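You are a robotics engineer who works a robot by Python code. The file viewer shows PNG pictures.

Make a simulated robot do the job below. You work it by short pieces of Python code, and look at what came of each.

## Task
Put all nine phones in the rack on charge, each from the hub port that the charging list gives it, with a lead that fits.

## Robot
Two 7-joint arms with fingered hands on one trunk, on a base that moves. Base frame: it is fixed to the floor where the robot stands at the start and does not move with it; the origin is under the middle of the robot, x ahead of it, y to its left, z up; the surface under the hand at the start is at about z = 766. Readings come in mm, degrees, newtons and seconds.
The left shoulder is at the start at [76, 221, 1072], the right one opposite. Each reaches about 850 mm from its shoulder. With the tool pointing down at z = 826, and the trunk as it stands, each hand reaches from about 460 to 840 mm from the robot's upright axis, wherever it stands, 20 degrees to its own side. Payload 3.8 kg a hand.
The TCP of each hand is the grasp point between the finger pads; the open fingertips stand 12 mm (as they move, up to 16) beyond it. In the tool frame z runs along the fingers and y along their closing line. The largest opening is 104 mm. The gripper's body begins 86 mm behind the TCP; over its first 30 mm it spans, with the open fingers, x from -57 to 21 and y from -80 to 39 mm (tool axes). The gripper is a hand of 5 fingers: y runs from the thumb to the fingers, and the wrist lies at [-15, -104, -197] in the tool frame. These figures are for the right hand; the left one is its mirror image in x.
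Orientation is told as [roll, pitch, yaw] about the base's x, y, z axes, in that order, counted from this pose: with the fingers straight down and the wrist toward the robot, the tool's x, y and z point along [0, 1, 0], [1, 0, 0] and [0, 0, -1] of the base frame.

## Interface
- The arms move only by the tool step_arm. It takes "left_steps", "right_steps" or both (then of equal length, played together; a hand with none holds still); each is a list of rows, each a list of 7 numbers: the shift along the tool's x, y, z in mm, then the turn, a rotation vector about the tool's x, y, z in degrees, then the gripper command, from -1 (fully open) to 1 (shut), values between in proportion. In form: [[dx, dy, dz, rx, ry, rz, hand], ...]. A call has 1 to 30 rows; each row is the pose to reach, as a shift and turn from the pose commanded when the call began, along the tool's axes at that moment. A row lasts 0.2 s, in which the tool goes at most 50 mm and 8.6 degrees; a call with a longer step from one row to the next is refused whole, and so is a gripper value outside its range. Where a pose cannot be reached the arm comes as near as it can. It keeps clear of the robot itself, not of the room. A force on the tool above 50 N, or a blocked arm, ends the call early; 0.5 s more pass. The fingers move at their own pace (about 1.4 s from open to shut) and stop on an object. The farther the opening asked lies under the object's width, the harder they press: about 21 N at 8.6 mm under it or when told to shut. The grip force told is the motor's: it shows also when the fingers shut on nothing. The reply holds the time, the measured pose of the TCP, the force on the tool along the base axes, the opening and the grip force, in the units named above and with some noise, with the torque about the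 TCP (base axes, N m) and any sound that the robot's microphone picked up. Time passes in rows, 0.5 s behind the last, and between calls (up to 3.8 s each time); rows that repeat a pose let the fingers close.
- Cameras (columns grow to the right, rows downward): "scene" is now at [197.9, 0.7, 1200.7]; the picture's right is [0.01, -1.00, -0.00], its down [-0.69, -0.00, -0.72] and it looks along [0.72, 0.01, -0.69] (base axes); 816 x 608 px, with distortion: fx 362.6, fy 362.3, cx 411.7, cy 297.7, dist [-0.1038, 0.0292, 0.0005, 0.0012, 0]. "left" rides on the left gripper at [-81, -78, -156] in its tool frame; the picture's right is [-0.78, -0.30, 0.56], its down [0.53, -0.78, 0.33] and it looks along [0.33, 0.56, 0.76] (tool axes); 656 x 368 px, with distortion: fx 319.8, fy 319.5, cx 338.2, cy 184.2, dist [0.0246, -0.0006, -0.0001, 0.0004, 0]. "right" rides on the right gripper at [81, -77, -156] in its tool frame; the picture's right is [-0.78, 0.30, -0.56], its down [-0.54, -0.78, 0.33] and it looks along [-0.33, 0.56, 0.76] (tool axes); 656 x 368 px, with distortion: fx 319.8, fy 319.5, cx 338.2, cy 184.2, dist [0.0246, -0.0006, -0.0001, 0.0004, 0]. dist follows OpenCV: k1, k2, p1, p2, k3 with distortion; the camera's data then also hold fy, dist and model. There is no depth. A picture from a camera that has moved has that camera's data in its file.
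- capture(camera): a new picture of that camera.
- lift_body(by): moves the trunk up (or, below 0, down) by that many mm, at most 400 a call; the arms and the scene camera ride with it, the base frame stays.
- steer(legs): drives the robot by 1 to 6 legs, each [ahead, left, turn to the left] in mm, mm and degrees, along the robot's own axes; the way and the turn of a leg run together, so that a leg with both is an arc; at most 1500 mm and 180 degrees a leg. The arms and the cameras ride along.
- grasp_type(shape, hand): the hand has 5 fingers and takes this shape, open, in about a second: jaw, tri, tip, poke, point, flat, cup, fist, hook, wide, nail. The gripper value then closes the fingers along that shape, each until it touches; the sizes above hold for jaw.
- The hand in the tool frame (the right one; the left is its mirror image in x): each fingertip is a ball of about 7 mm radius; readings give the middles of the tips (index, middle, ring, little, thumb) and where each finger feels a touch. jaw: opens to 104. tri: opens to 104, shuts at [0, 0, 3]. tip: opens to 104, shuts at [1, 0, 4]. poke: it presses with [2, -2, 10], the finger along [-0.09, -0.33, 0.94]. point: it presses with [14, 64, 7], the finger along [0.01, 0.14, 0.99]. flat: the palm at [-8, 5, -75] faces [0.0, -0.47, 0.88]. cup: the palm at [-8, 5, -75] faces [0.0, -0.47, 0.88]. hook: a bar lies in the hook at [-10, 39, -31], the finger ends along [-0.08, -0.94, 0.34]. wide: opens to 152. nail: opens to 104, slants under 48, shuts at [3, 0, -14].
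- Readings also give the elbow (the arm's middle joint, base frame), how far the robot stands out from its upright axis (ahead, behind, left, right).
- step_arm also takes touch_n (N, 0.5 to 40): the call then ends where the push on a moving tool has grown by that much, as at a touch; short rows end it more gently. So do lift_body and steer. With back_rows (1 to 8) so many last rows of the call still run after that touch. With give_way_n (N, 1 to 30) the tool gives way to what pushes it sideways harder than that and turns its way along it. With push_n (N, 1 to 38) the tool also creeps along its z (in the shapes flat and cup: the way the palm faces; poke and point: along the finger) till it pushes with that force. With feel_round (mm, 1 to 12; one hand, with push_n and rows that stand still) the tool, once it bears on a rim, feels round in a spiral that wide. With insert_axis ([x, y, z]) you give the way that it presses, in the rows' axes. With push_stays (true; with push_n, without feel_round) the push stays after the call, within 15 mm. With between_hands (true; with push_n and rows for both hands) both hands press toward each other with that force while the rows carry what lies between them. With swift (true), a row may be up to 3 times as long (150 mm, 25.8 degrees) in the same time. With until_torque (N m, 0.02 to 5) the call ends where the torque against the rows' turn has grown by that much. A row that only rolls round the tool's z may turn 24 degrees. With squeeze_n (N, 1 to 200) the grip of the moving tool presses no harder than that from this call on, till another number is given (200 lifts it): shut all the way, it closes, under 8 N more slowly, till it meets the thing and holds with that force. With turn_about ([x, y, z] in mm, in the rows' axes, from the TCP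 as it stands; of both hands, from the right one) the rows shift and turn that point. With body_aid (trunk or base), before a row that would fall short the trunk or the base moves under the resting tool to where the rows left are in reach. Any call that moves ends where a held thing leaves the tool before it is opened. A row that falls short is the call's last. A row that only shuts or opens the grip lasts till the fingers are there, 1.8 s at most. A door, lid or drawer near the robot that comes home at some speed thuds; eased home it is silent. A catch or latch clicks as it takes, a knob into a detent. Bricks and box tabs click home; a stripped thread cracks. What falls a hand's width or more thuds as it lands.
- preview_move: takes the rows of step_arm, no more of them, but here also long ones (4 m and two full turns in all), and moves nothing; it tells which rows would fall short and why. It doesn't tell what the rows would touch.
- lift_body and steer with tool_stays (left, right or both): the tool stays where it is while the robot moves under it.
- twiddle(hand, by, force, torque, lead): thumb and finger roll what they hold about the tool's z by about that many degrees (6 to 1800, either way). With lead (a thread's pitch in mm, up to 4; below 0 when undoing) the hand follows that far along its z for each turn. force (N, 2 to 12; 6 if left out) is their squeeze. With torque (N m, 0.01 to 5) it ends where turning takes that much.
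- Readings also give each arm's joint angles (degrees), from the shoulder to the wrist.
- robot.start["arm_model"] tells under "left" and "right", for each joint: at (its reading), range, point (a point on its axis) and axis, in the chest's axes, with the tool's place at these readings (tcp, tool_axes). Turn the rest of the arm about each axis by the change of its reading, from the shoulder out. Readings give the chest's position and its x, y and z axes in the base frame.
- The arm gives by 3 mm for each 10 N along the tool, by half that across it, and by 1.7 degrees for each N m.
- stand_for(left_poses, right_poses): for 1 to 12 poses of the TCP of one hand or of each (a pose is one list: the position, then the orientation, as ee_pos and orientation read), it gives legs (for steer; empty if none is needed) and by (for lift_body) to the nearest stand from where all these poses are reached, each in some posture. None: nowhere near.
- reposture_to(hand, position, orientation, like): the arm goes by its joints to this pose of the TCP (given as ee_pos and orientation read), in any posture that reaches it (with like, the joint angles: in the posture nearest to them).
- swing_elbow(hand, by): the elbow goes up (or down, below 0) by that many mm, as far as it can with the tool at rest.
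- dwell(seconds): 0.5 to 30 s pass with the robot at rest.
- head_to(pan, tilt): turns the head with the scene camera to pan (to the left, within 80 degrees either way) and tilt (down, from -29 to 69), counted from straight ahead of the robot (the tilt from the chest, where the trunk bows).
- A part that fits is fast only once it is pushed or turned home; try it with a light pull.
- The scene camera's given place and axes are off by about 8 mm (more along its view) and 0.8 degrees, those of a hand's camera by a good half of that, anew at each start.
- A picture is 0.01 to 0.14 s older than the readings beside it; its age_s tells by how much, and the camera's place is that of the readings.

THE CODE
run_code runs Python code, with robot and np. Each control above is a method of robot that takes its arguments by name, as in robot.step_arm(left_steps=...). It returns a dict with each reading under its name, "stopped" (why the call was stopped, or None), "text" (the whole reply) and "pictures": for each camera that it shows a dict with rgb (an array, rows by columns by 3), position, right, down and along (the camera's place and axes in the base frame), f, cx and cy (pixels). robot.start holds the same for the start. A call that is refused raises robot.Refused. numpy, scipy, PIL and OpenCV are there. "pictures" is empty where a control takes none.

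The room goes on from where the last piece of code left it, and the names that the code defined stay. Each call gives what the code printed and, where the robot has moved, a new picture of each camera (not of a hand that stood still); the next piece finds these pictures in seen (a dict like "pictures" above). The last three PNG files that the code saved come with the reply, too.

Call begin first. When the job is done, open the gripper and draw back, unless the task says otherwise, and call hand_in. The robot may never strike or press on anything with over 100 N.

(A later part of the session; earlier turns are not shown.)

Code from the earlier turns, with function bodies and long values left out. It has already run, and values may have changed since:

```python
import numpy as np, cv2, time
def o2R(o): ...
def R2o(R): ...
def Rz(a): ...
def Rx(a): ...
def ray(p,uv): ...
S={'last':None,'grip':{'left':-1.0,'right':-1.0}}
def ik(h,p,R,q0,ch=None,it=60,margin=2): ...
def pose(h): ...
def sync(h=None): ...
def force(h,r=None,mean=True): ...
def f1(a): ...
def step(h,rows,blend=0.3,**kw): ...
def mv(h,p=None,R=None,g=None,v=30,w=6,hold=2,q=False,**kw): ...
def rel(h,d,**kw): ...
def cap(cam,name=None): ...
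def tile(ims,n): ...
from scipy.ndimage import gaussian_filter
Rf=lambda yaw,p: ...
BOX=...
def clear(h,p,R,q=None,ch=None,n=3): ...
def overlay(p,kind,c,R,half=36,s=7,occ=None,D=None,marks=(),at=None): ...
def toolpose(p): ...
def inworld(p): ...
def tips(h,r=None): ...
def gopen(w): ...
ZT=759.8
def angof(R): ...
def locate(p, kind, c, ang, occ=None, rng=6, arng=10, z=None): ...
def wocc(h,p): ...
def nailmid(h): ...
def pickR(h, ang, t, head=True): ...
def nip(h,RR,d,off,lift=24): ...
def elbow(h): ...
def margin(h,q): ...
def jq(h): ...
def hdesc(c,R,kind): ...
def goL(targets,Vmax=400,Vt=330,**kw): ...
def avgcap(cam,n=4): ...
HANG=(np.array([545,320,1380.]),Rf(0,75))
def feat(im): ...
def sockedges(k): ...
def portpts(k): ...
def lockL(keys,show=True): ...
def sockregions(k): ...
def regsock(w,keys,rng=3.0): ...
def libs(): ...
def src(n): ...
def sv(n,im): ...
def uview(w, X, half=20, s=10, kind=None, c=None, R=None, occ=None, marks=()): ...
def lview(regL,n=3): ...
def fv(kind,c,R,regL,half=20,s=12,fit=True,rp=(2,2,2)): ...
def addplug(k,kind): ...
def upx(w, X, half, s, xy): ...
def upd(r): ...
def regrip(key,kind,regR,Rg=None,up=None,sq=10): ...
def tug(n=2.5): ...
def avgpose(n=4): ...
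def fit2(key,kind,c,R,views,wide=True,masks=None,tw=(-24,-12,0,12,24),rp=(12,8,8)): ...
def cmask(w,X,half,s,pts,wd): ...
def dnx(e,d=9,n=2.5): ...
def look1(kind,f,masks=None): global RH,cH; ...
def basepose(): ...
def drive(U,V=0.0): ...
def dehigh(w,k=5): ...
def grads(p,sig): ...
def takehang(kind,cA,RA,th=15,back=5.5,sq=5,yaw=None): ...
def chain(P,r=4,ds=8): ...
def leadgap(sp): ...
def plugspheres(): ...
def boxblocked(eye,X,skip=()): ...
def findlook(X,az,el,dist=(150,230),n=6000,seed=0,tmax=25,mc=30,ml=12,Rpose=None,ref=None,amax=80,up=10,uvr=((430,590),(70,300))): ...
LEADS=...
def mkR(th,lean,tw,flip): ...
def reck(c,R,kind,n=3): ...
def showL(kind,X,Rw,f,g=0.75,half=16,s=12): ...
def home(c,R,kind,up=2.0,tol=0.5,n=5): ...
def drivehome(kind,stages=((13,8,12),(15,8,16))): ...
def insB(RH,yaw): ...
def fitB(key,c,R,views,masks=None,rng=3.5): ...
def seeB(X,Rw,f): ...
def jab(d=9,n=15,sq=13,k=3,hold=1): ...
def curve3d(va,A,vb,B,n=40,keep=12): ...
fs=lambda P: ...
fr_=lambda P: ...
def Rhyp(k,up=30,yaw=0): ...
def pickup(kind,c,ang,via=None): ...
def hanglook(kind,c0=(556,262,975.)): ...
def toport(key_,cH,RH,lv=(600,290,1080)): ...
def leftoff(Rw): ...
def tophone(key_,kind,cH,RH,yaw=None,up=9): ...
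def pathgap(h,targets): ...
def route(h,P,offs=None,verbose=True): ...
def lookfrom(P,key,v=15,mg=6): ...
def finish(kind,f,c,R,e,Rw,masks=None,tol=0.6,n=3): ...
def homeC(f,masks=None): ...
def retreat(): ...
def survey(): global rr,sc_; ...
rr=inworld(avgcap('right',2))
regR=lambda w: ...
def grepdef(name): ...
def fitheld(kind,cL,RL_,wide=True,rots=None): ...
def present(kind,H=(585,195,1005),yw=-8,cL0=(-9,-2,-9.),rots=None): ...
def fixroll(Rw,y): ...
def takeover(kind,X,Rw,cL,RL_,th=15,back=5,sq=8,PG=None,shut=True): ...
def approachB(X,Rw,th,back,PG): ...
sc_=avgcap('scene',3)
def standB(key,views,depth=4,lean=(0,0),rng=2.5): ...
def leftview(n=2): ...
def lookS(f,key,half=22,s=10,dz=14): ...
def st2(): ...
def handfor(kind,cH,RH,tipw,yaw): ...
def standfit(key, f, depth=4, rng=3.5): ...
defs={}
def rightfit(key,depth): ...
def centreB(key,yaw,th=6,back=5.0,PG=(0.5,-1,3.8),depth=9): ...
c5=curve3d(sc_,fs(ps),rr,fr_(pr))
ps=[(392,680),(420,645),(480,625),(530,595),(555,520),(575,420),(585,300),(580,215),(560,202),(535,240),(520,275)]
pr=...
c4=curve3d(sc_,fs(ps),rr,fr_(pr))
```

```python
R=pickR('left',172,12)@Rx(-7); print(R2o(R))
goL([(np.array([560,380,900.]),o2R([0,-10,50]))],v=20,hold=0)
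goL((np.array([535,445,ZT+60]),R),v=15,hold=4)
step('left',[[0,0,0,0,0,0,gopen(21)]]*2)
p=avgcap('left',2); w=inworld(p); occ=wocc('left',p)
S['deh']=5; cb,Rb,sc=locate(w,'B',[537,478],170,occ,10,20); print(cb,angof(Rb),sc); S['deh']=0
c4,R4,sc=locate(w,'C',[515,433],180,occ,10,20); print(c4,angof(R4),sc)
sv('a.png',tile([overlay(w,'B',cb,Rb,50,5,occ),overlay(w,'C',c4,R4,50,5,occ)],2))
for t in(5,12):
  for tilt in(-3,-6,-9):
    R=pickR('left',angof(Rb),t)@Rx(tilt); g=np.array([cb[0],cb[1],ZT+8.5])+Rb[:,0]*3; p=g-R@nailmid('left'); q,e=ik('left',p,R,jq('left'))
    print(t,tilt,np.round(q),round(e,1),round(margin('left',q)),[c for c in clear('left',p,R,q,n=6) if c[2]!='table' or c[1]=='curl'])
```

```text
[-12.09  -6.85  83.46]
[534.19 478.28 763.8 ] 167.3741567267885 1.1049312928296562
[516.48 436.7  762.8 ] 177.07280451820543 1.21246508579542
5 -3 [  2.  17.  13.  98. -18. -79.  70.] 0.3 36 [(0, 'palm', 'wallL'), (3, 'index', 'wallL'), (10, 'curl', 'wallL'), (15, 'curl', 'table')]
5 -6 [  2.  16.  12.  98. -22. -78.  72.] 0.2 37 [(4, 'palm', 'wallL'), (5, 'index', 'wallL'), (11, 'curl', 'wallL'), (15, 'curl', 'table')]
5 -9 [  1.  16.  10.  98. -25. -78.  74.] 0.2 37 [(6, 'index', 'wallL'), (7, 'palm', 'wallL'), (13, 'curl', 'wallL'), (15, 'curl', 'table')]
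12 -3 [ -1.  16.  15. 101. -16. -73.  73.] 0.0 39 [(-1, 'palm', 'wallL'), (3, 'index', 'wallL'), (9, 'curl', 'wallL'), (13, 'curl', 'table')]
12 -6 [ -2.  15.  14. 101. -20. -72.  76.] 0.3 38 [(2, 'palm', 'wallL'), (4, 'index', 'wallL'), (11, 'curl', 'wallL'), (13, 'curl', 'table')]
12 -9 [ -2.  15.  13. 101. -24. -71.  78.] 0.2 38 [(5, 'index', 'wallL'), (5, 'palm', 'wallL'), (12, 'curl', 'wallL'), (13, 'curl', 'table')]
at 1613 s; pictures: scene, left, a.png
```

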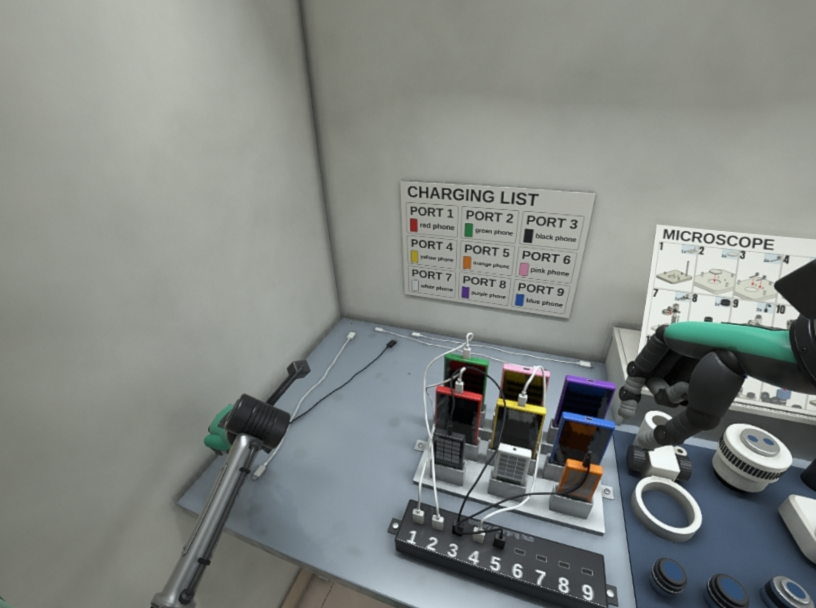

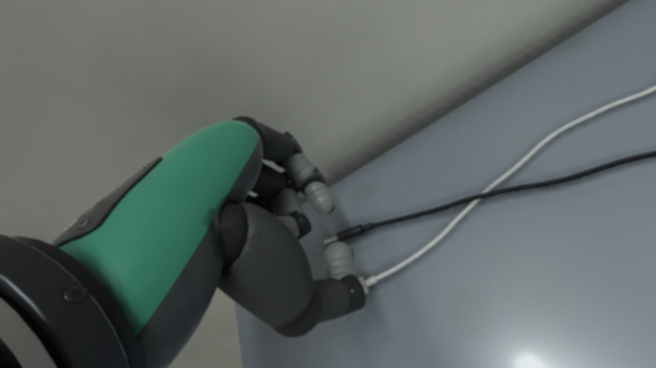

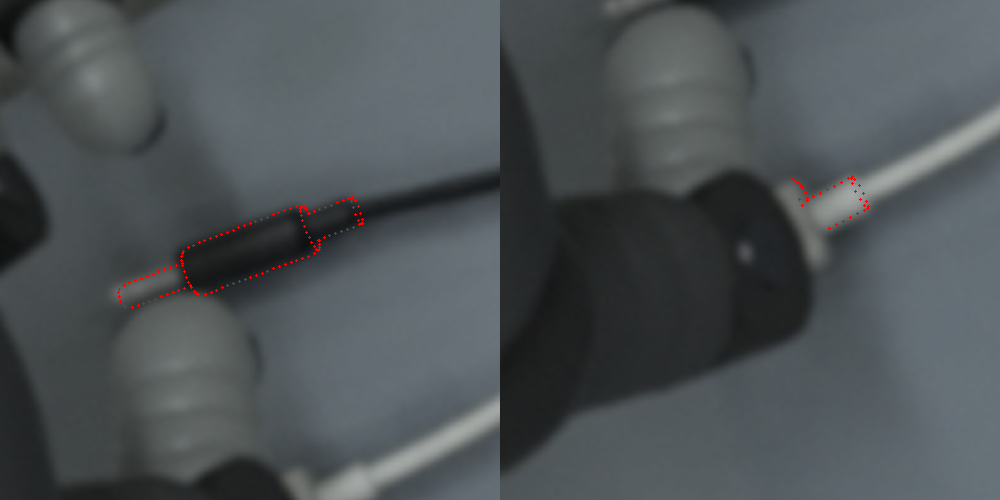

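```python
def onplane(w,uv,z):
    d=ray(w,np.array(uv,float)); d=np.atleast_2d(d); return w['position']+d*((z-w['position'][2])/d[:,2])[:,None]
g_=w['rgb'].astype(float).mean(2); b_=w['rgb'][...,2].astype(float)-w['rgb'][...,0]
pts=[]
for x in range(345,560,30):
    y0=int(178-(x-340)*0.59); col=gaussian_filter(b_[y0-18:y0+18,x-2:x+3].mean(1),1.2); pts.append((x,y0-18+np.argmax(np.diff(col))+.5))
print(np.round(onplane(w,pts,ZT)))
R=pickR('left',angof(Rb)+6,5)@Rx(-6); g=np.array([cb[0],cb[1],ZT+8.5])+Rb[:,0]*1; pp=g-R@nailmid('left')
print([c for c in clear('left',pp,R,n=6) if c[2]!='table'])
mv('left',pp+[0,-10,26],R,v=10,hold=1,q=True); mv('left',pp+[0,0,16],R,v=4,hold=3,q=True,touch_n=2.5); print(force('left'))
p=avgcap('left',2); w=inworld(p); occ=wocc('left',p); tp,tR=toolpose(p); i,tt=tips('left')
S['deh']=5; cb,Rb,sc=locate(w,'B',cb[:2],angof(Rb),occ,4,6); print(cb,angof(Rb),sc, Rb.T@(tp+tR@nailmid('left')-cb))
sv('a.png',overlay(w,'B',cb,Rb,50,6,occ,marks=[tp+tR@i,tp+tR@tt]))
```

```text
[[551. 536. 760.]
 [584. 536. 760.]
 [616. 536. 760.]
 [646. 535. 760.]
 [676. 535. 760.]
 [706. 535. 760.]
 [734. 534. 760.]
 [761. 534. 760.]]
[(5, 'index', 'wallL'), (8, 'palm', 'wallL'), (14, 'curl', 'wallL')]
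[ 0.06 -0.18 -0.12]
[532.99 477.43 763.8 ] 165.7515334718226 1.029339753915474 [-0.19 -0.89 21.71]
at 1616 s; pictures: scene, left, a.png
```

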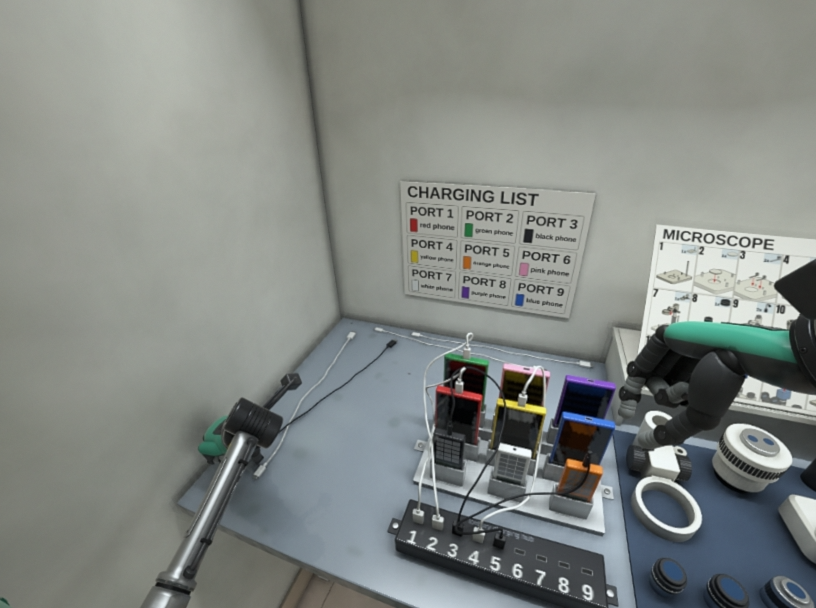

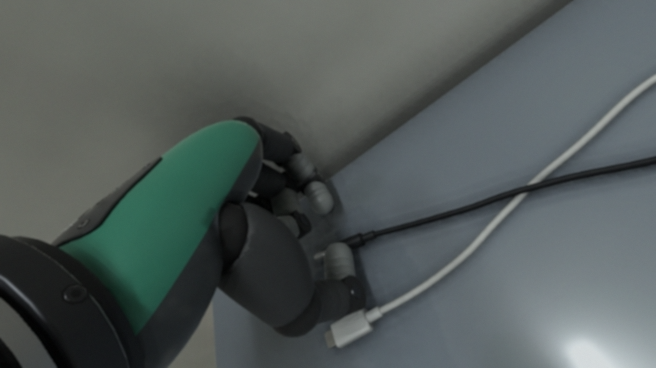

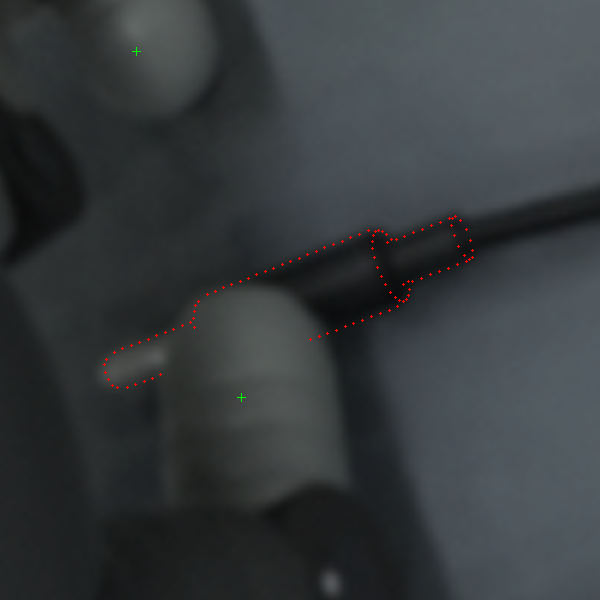

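```python
p,Rc=pose('left'); r=step('left',[list(Rc.T@np.array([0,0,-(i+1.)]))+[0,0,0,S['grip']['left']] for i in range(21)],touch_n=2.5)
p=cap('left'); w=inworld(p); occ=wocc('left',p); tp,tR=toolpose(p); mid=tp+tR@nailmid('left'); print(r['stopped'],r.get('left_touch'),f1(mid),f1(force('left')))
d=Rb.T@(mid-cb); print(d)
if r['stopped'] and mid[2]<ZT+13.5:
    nip('left',Rb,d,1,lift=16); print(tips('left'),S['last'].get('left_touch'))
```

```text
stopped in row 13 (left hand): the force on the tool changed by as much as was asked; the commanded pose now lies on the row's line, as far along as the tool got [None, None, None, None, [2.2, -43.2, -11.9]] [532.9 476.3 774.0] [1.2 0.2 1.3]
[-0.21  1.08 10.16]
at 1619 s; pictures: scene, left
```

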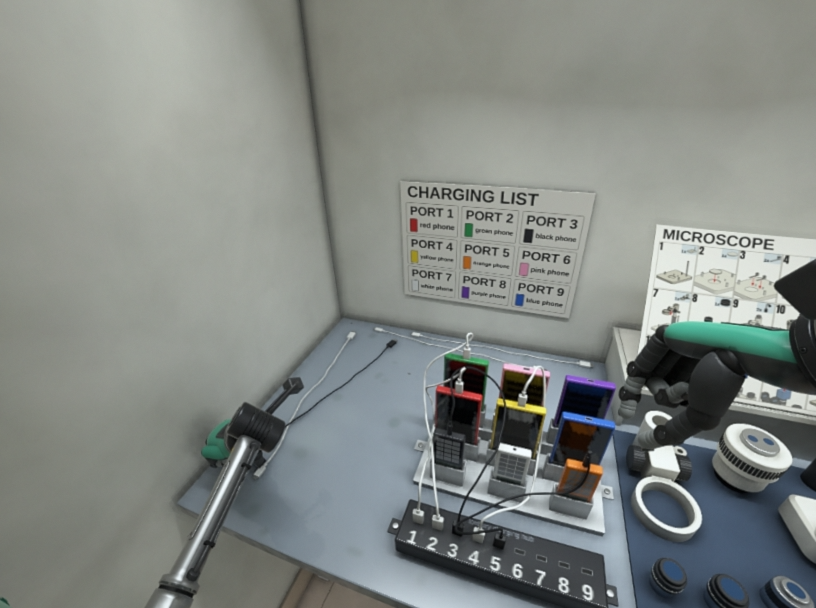

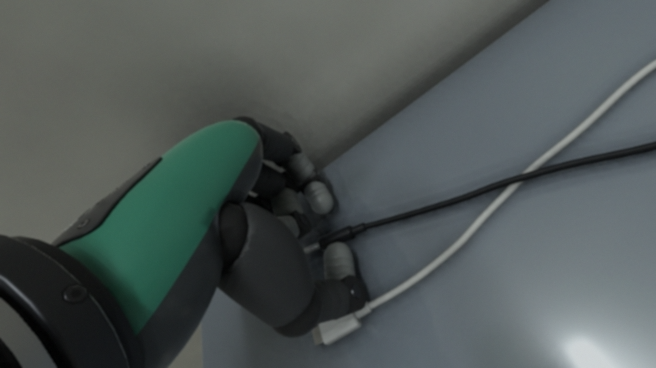

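```python
p,Rc=pose('left'); dn=[float(x) for x in Rc.T@np.array([0,0,-1.])]; g=S['grip']['left']
r=step('left',[list(Rc.T@np.array([0,-2.5*(i+1),0]))+[0,0,0,g] for i in range(10)],push_n=2,insert_axis=dn); print(r.get('left_touch'),force('left'),pose('left')[0]); sync('left')
rel('left',[0,0,25],v=8,q=True,hold=3)
```

```text
[[-5.3, 14.9, -7.0], None, None, None, [-1.3, -23.2, -7.8]] [0.  0.  3.9] [531.39 455.04 758.9 ]
at 1623 s; pictures: scene, left
```

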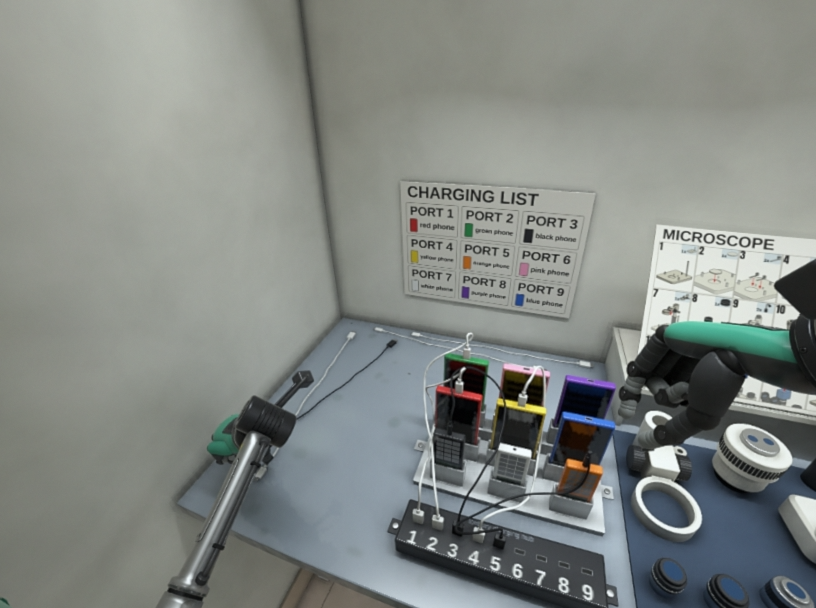

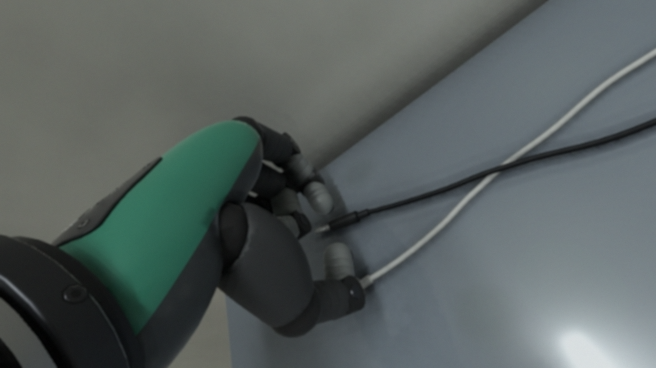

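```python
R=pickR('left',178,15); goL((np.array([512,425,ZT+40]),R),v=10,hold=4)
p=avgcap('left',2); w=inworld(p); occ=wocc('left',p)
S['deh']=5; cb,Rb,sc=locate(w,'B',[533,474],167,occ,10,20); print(cb,angof(Rb),sc); S['deh']=0
c4,R4,sc=locate(w,'C',[515,433],178,occ,10,20); print(c4,angof(R4),sc)
sv('a.png',tile([overlay(w,'B',cb,Rb,50,5,occ),overlay(w,'C',c4,R4,50,5,occ)],2))
```

```text
[533.08 475.24 763.8 ] 168.6628029402507 1.1505282936252392
[514.11 430.99 762.8 ] -177.9154795404517 1.279623825348611
at 1625 s; pictures: scene, left, a.png
```

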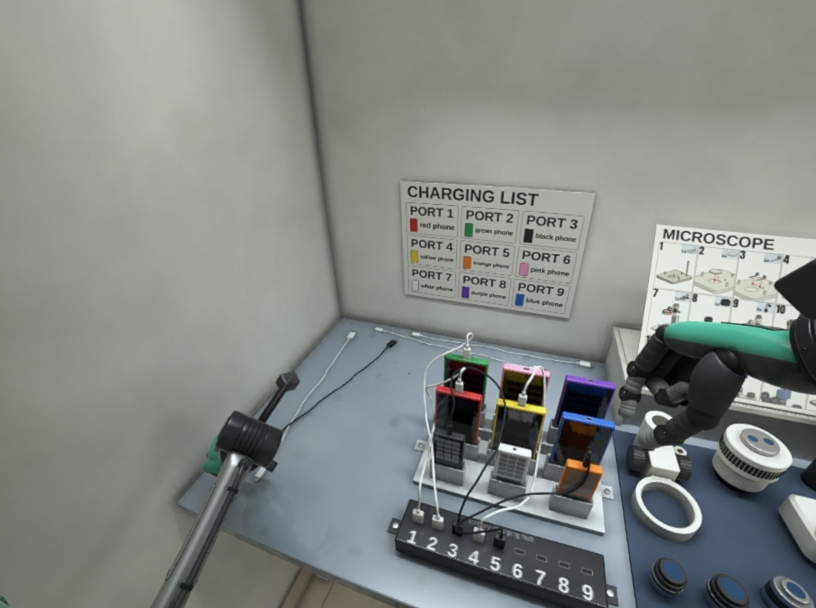

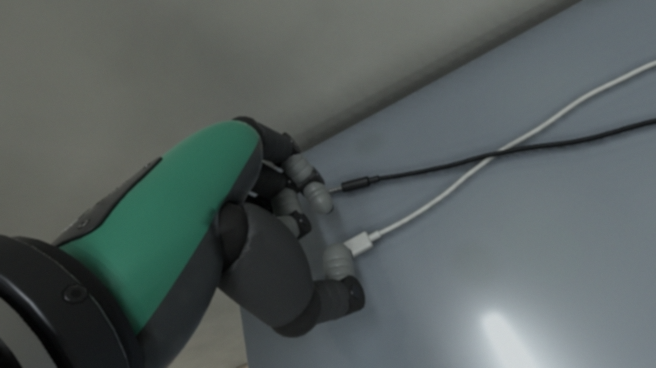

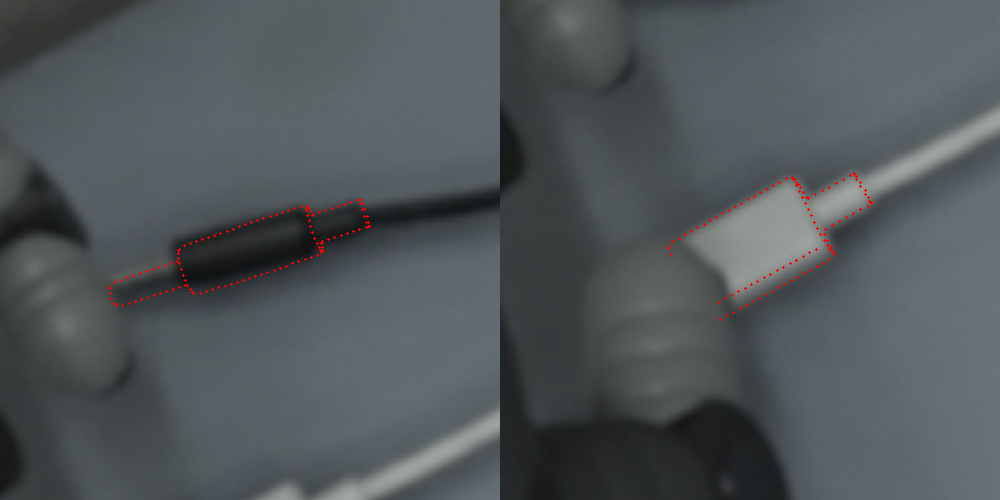

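```python
S['deh']=0
cc,RR,d,im=pickup('C',c4[:2],179); sv('a.png',im)
if abs(d[1])<3 and abs(d[0]-6)<3:
    nip('left',RR,d,5,lift=9); print(tips('left'),S['last'].get('left_touch'))
```

```text
plug [514.1 430.2 762.8] ang -177.3 sc 1.26
touch [None, None, None, None, [2.7, -22.5, -6.9]] mid [508.0 429.5 768.4] mid in plug [6.2 1.2 5.5] ang -178.5 sc 1.43
L p [511.6 431.4 761.9] o [-15.1 0.1 92.7] F [0.3 0.2 -0.1] gap 4.3 gf 9.7 {'left_touch': [[-0.4, 3.7, -8.3], None, None, None, [-1.6, -7.8, -8.1]], "left joints allow a turn about the tool's z of": [200.0, -170.0]} 
(array([ -4.2,   7.6, -12.3]), array([ -3.2, -13.8, -14.9])) [[-0.4, 3.7, -8.3], None, None, None, [-1.6, -7.8, -8.1]]
at 1637 s; pictures: scene, left, a.png
```

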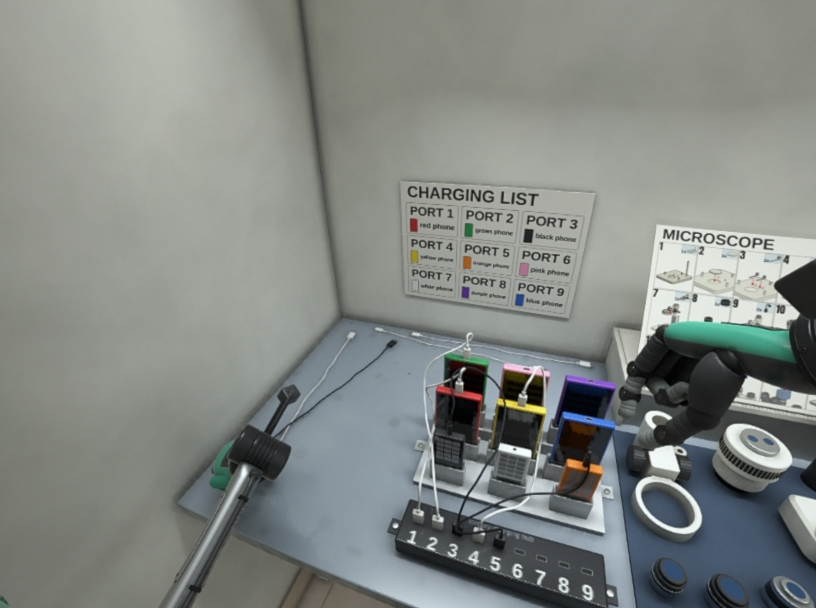

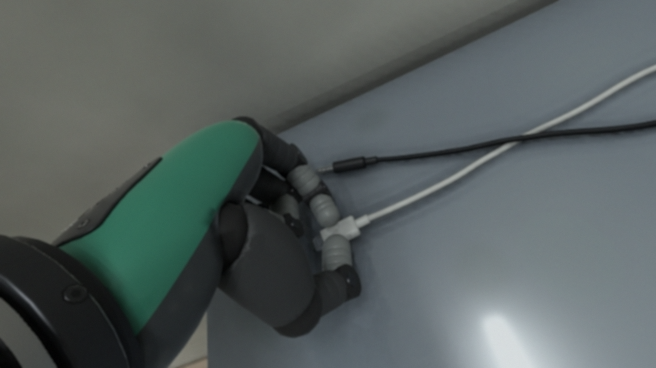

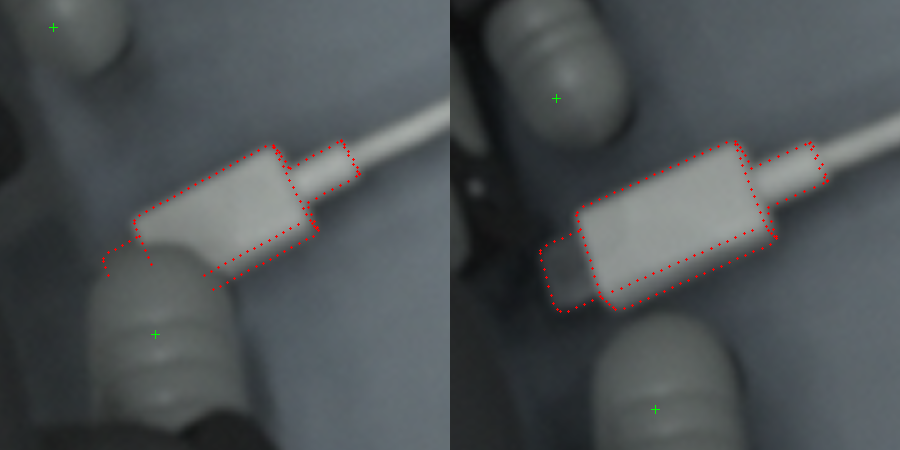

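```python
code='''
def setdown(h='left',W=12,n=16):
    p,Rc=pose(h); r=step(h,[list(Rc.T@np.array([0,0,-(i+1.)]))+[0,0,0,S['grip'][h]] for i in range(n)],touch_n=2.5); print('down',bool(r['stopped']),f1(pose(h)[0]))
    p,Rc=pose(h); step(h,[list(Rc.T@np.array([0,0,1.2]))+[0,0,0,gopen(W+13)]]*4,squeeze_n=200); sync(h); rel(h,[0,0,28],v=8,q=True,hold=2)
'''
open('/workdir/runs/start0/lib50.py','w').write(code); exec(code)
rel('left',[6,-45,0],v=8,q=True,hold=1); setdown()
p=avgcap('left',2); w=inworld(p); occ=wocc('left',p)
S['deh']=5; cb,Rb,sc=locate(w,'B',[533,474],167,occ,14,20); print(cb,angof(Rb),sc); S['deh']=0
sv('a.png',overlay(w,'B',cb,Rb,50,5,occ))
```

```text
down True [515.7 386.3 755.7]
[544.43 469.37 763.8 ] 148.9865090244288 1.168142511221374
at 1643 s; pictures: scene, left, a.png
```

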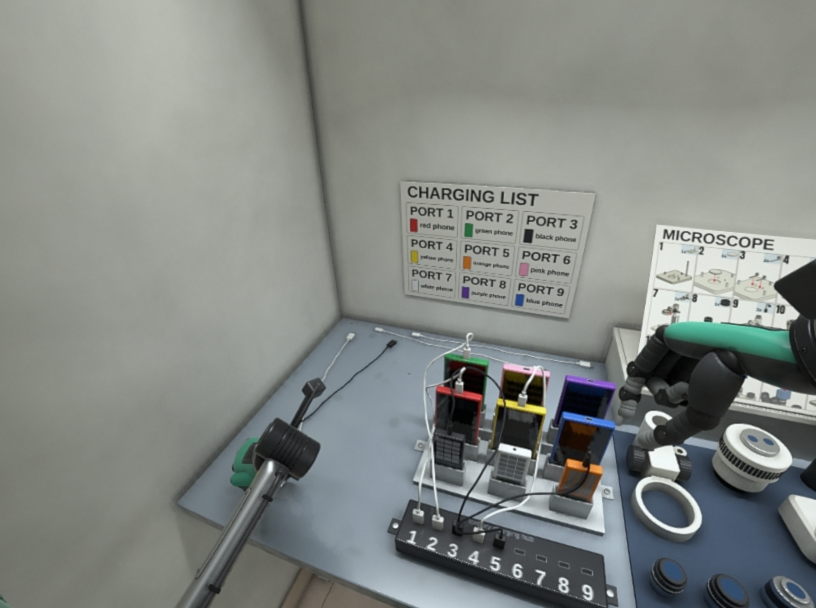

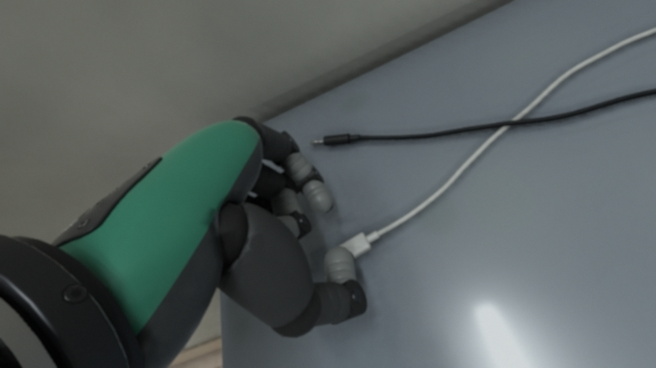

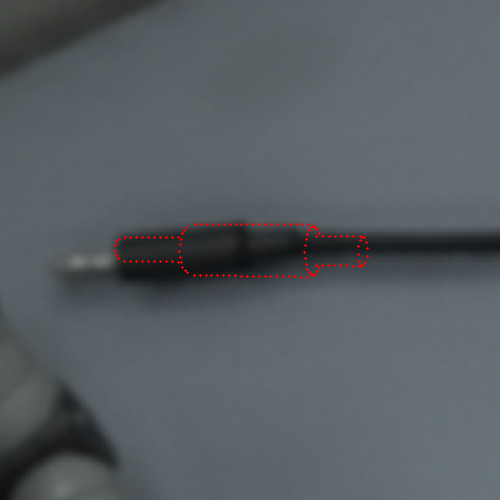

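```python
S['deh']=5; cb,Rb,sc=locate(w,'B',[533,474],160,occ,4,12); print(cb,angof(Rb),sc)
R=pickR('left',173,5); g=np.array([cb[0],cb[1]-4,ZT+8.5])+Rb[:,0]*1; pp=g-R@nailmid('left')
print([c for c in clear('left',pp,R,n=6) if c[2]!='table'])
mv('left',pp+[0,-14,28],R,g=gopen(22),v=10,hold=1,q=True); mv('left',pp+[0,0,14],R,v=4,hold=3,q=True,touch_n=2.5); print(force('left'))
p=avgcap('left',2); w=inworld(p); occ=wocc('left',p); tp,tR=toolpose(p); i,tt=tips('left')
cb,Rb,sc=locate(w,'B',cb[:2],angof(Rb),occ,3,6); print(cb,angof(Rb),sc, Rb.T@(tp+tR@nailmid('left')-cb))
sv('a.png',overlay(w,'B',cb,Rb,50,6,occ,marks=[tp+tR@i,tp+tR@tt]))
```

```text
[535.24 473.08 763.8 ] 160.52964569597466 1.1826017729311729
[(10, 'palm', 'wallL'), (12, 'index', 'wallL'), (21, 'curl', 'wallL')]
[ 0.31  0.33 -0.27]
[533.81 474.46 763.8 ] 155.83236201440585 0.9880778906617979 [-3.01  4.41 17.88]
at 1648 s; pictures: scene, left, a.png
```

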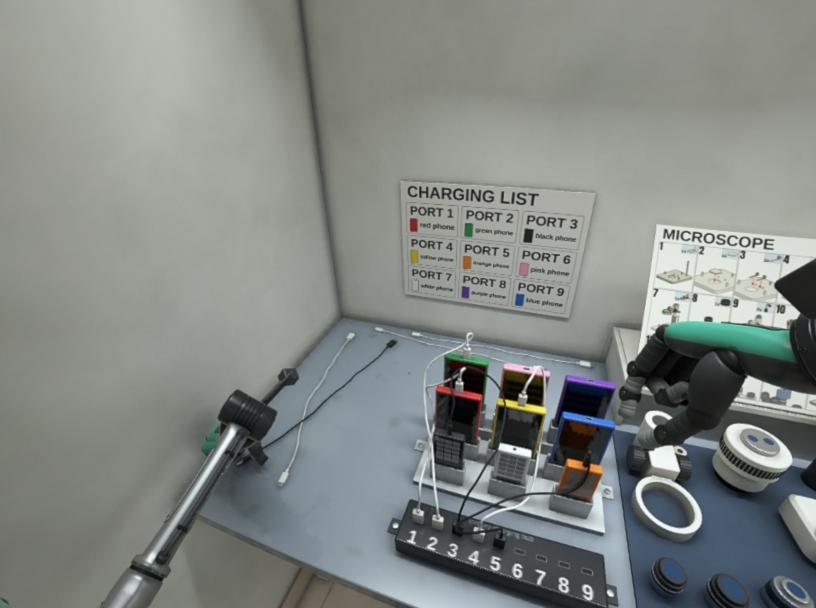

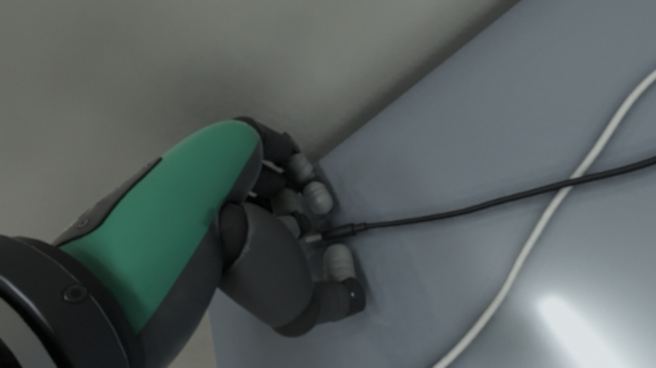

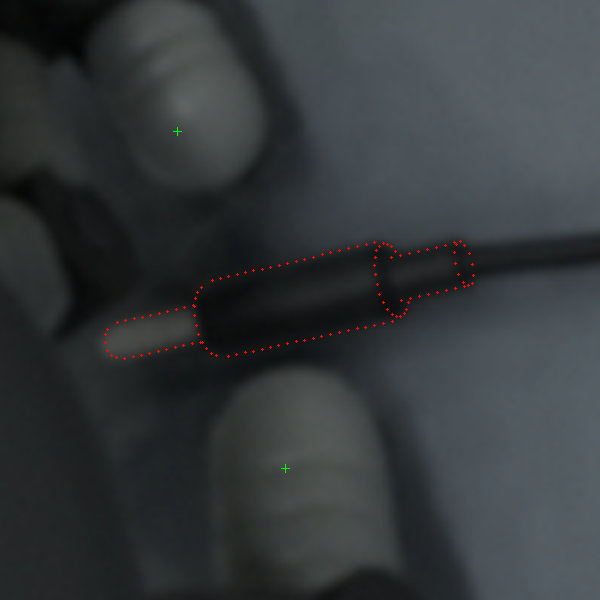

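```python
R=pickR('left',165,5); g=np.array([cb[0],cb[1],ZT+8.5])+Rb@[0,2.5,0]; pp=g-R@nailmid('left')
print([c for c in clear('left',pp,R,n=6) if c[2]!='table'])
mv('left',pp+[0,0,11],R,v=3,w=2,hold=2,q=True,touch_n=2.5)
p,Rc=pose('left'); r=step('left',[list(Rc.T@np.array([0,0,-(i+1.)]))+[0,0,0,S['grip']['left']] for i in range(16)],touch_n=2.5)
p=cap('left'); w=inworld(p); occ=wocc('left',p); tp,tR=toolpose(p); mid=tp+tR@nailmid('left'); print(bool(r['stopped']),r.get('left_touch'),f1(mid),f1(force('left')))
d=Rb.T@(mid-cb); print(d); sv('a.png',overlay(w,'B',cb,Rb,50,6,occ))
if r['stopped'] and mid[2]<ZT+11:
    nip('left',Rb,np.array([0,0,0.]),0,lift=18); print(tips('left'),S['last'].get('left_touch'))
```

```text
[(2, 'palm', 'wallL'), (9, 'index', 'wallL'), (12, 'curl', 'wallL')]
True [[-3.7, 17.0, -7.6], None, None, None, [2.1, -21.9, -8.0]] [532.6 470.0 767.3] [-0.4 0.3 1.4]
[-0.69  4.61  3.51]
L p [532.7 471.3 769.7] o [-4.6 -0.3 74.9] F [0.1 -0.2 -0.4] gap 1.3 gf 20.7 {'left_touch': [[-3.1, 0.6, -11.2], None, None, None, [-4.3, -6.1, -12.5]], "left joints allow a turn about the tool's z of": [80.0, -150.0]} 
(array([ -4. ,   5.4, -13. ]), array([ -3.3,  -9.7, -15.9])) [[-3.1, 0.6, -11.2], None, None, None, [-4.3, -6.1, -12.5]]
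at 1658 s; pictures: scene, left, a.png
```

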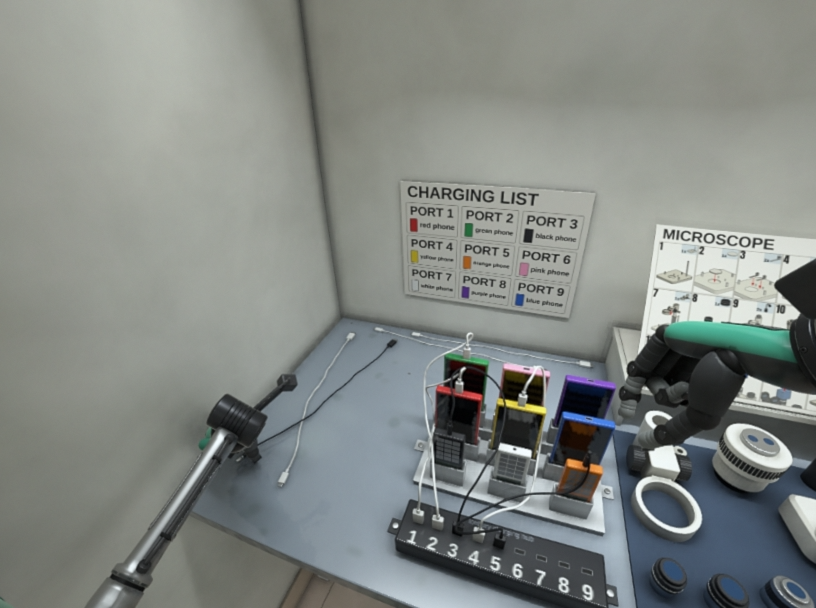

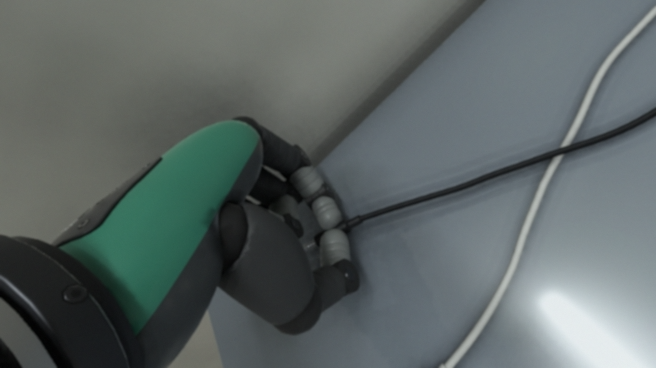

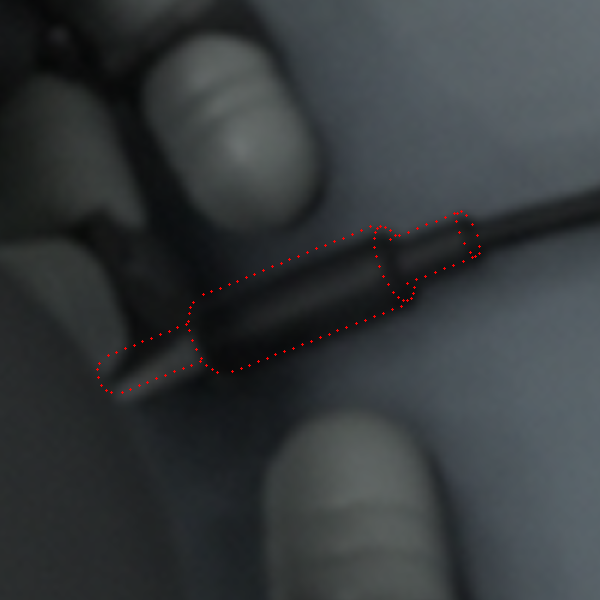

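```python
R=pickR('left',178,8); p0,Rc=pose('left')
goL([(np.array([528,440,800.]),Rc),(np.array([520,360,805.]),R),(np.array([520,288,790.]),R)],v=10,hold=1)
mv('left',np.array([520,288,766.]),R,v=6,hold=1,q=True); print(tips('left'),S['last'].get('left_touch')); setdown(W=8)
goL((np.array([520,330,860.]),R),v=15)
```

```text
(array([ -4.2,   6. , -14. ]), array([ -3.2,  -9.4, -15.1])) [[-1.7, 0.8, -11.3], None, None, None, [-2.9, -6.1, -11.9]]
down True [520.1 287.9 753.7]
at 1673 s; pictures: scene, left
```

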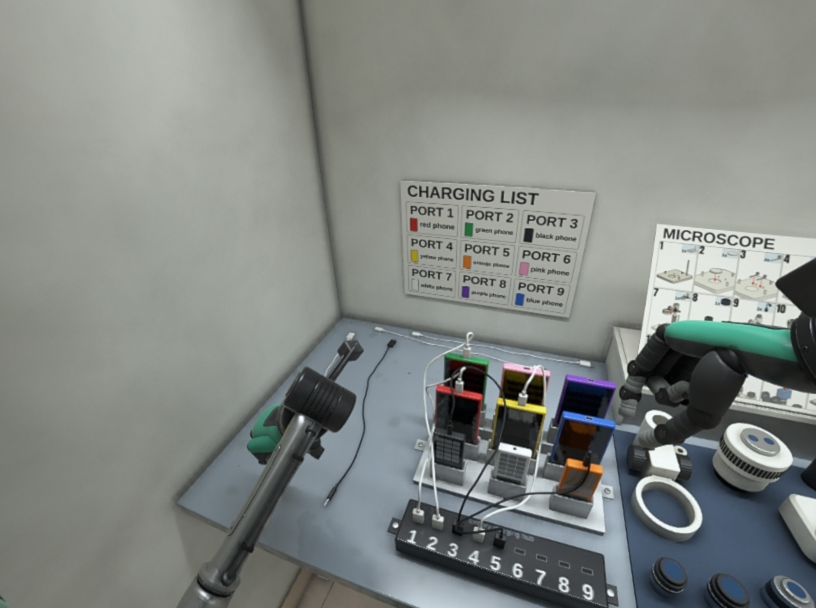

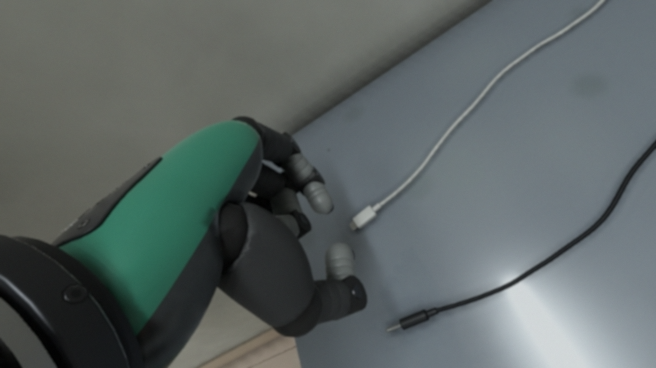

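```python
S['deh']=0
cc,RR,d,im=pickup('C',[519,385],182); sv('a.png',im)
if abs(d[1])<3 and abs(d[0]-6)<3:
    nip('left',RR,d,6); print(tips('left'),S['last'].get('left_touch'))
```

```text
plug [520.1 384.6 762.8] ang -169.4 sc 1.30
touch [None, None, None, None, [3.0, -22.7, -7.6]] mid [513.8 382.5 769.1] mid in plug [5.2 1.5 5.5] ang -170.7 sc 1.41
L p [514.7 387.8 776.5] o [-15.1 -0.2 100.7] F [-0.1 -0.2 -0.0] gap 4.8 gf 9.5 {'left_touch': [[-2.1, 3.0, -9.7], None, None, None, [-3.0, -7.1, -7.6]], "left joints allow a turn about the tool's z of": [360.0, -160.0]} 
(array([ -3.8,   7.9, -13.8]), array([ -3. , -13. , -15.1])) [[-2.1, 3.0, -9.7], None, None, None, [-3.0, -7.1, -7.6]]
at 1686 s; pictures: scene, left, a.png
```

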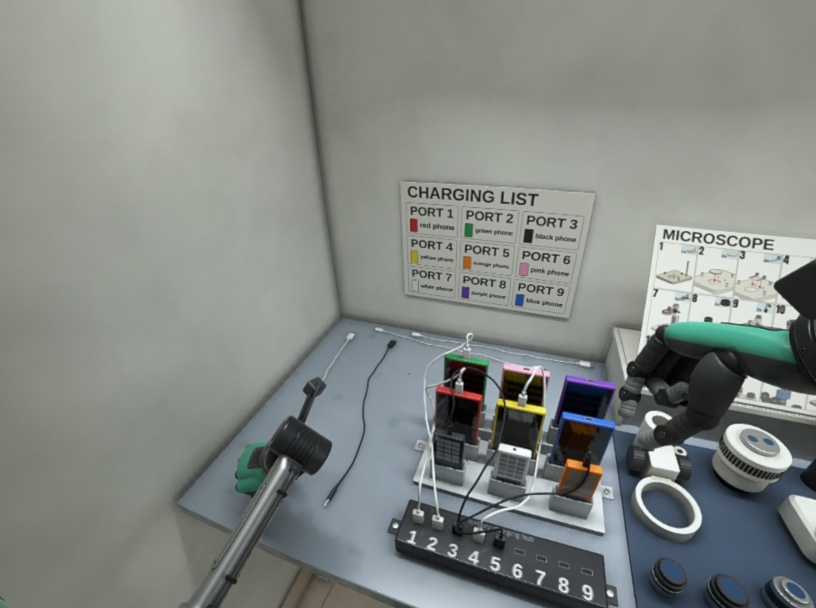

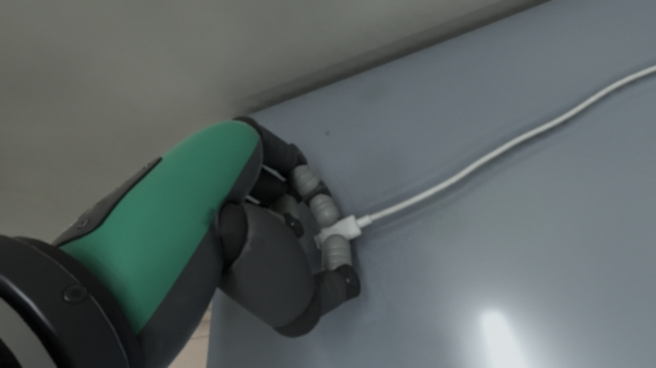

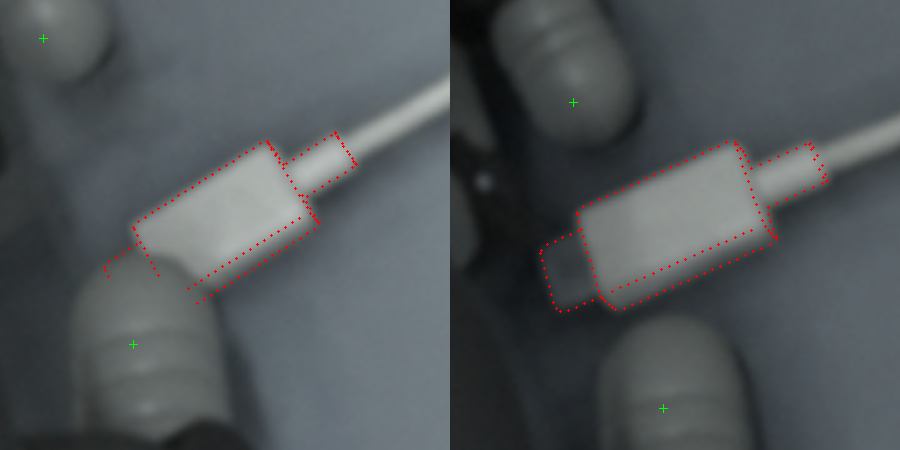

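```python
goL([(np.array([530,385,860.]),o2R([-10,-5,75])),(np.array([565,385,970.]),Rf(40,15)),(np.array([620,380,1110.]),Rf(5,35)),(np.array([630,370,1270.]),Rf(0,60))],v=20,w=5,hold=0)
goL(HANG,v=12,hold=4); print(tips('left'),S['last'].get('left_touch'),elbow('left'))
cA,RA,VS,im=hanglook('A'); sv('a.png',im)
```

```text
(array([ -3.1,   7.7, -14.5]), array([ -3. , -12.7, -15.5])) [[-3.2, 3.3, -10.3], None, None, None, [-2.1, -7.6, -8.6]] [ 313.85  353.65 1000.5 ]
c [553.1 269.1 969.1] axis [ 0.03  0.01 -1.  ] normal yaw 28.3 1.21 [1.0 1.2]
at 1714 s; pictures: scene, right, left, a.png
```

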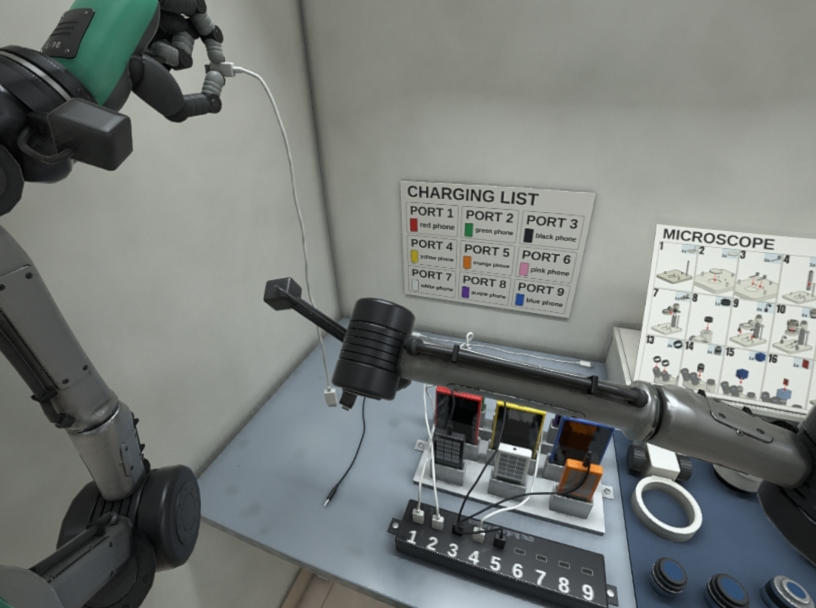

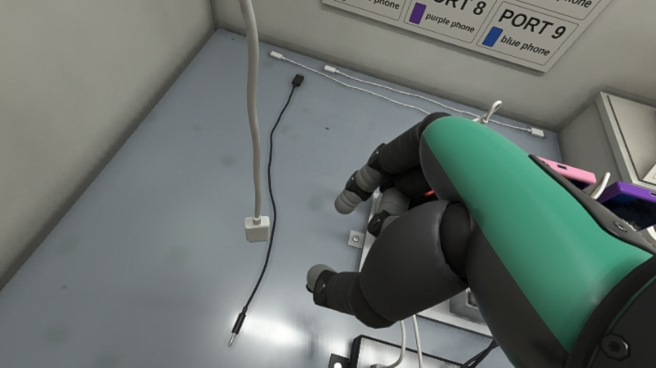

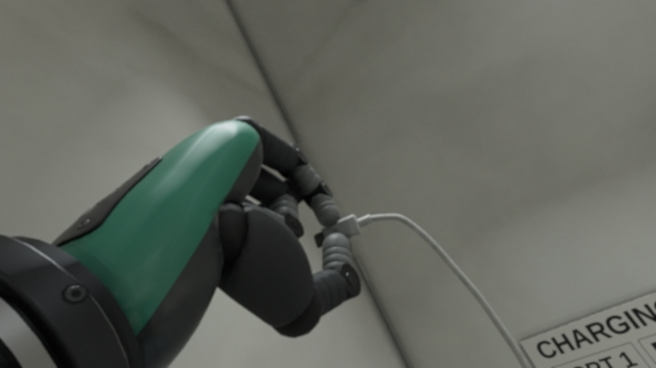

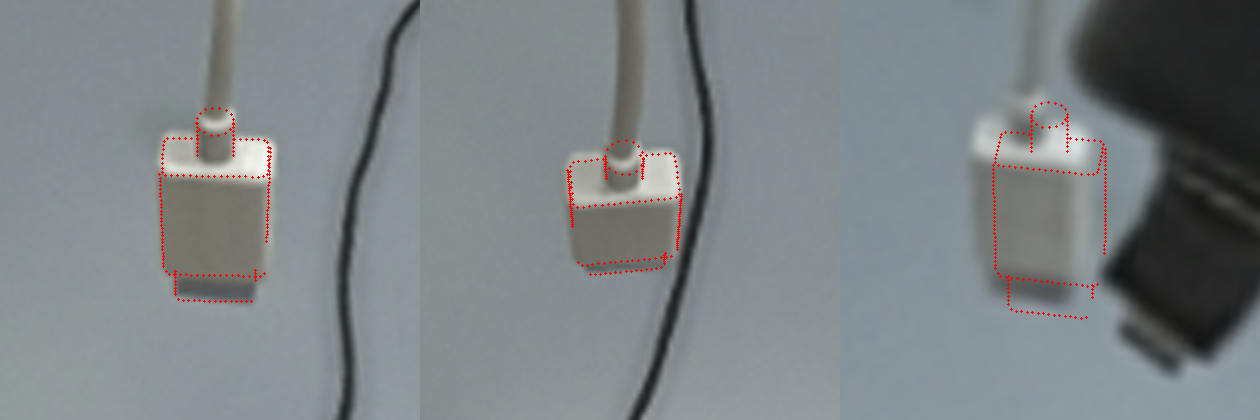

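```python
cH,RH,im=takehang('A',cA,RA,th=12,back=4.5,ymax=86); sv('a.png',im); print(hdesc(cH,RH,'A')); st2()
```

```text
moved [0.2 -0.1 0.0]
off [1.7 1.0 2.1] yaw mismatch 0
R p [553.5 270.2 975.0] o [12.0 -2.0 28.1] F [0.1 0.1 0.0] gap 2.2 gf 5.1 {'right_touch': [[1.3, 1.0, 4.2], None, None, None, [-0.2, -6.9, 3.4]], "right joints allow a turn about the tool's z of": [40.0, -80.0]} 
c [1.5 -3.1 6.6] tip [-0.2 -4.0 26.4] theta 5.0 lean -2.6 twist -6.0 sc 1.12 tips [1.6 6.4 4.3] [0.5 -12.7 2.7] gf 5.1
c [1.5 -3.1 6.6] tip [-0.2 -4.0 26.4] theta 5.0 lean -2.6 twist -6.0
R tips [1.6 6.4 4.3] [0.5 -12.7 2.7] [[1.3, 1.0, 4.2], None, None, None, [-0.2, -6.9, 3.4]] gf 5.1 F [0.1 0.1 0.0] L [[-2.3, 3.0, -10.7], None, None, None, [-3.0, -7.5, -7.8]] [0.1 0.3 -0.5]
at 1724 s; pictures: scene, right, a.png
```

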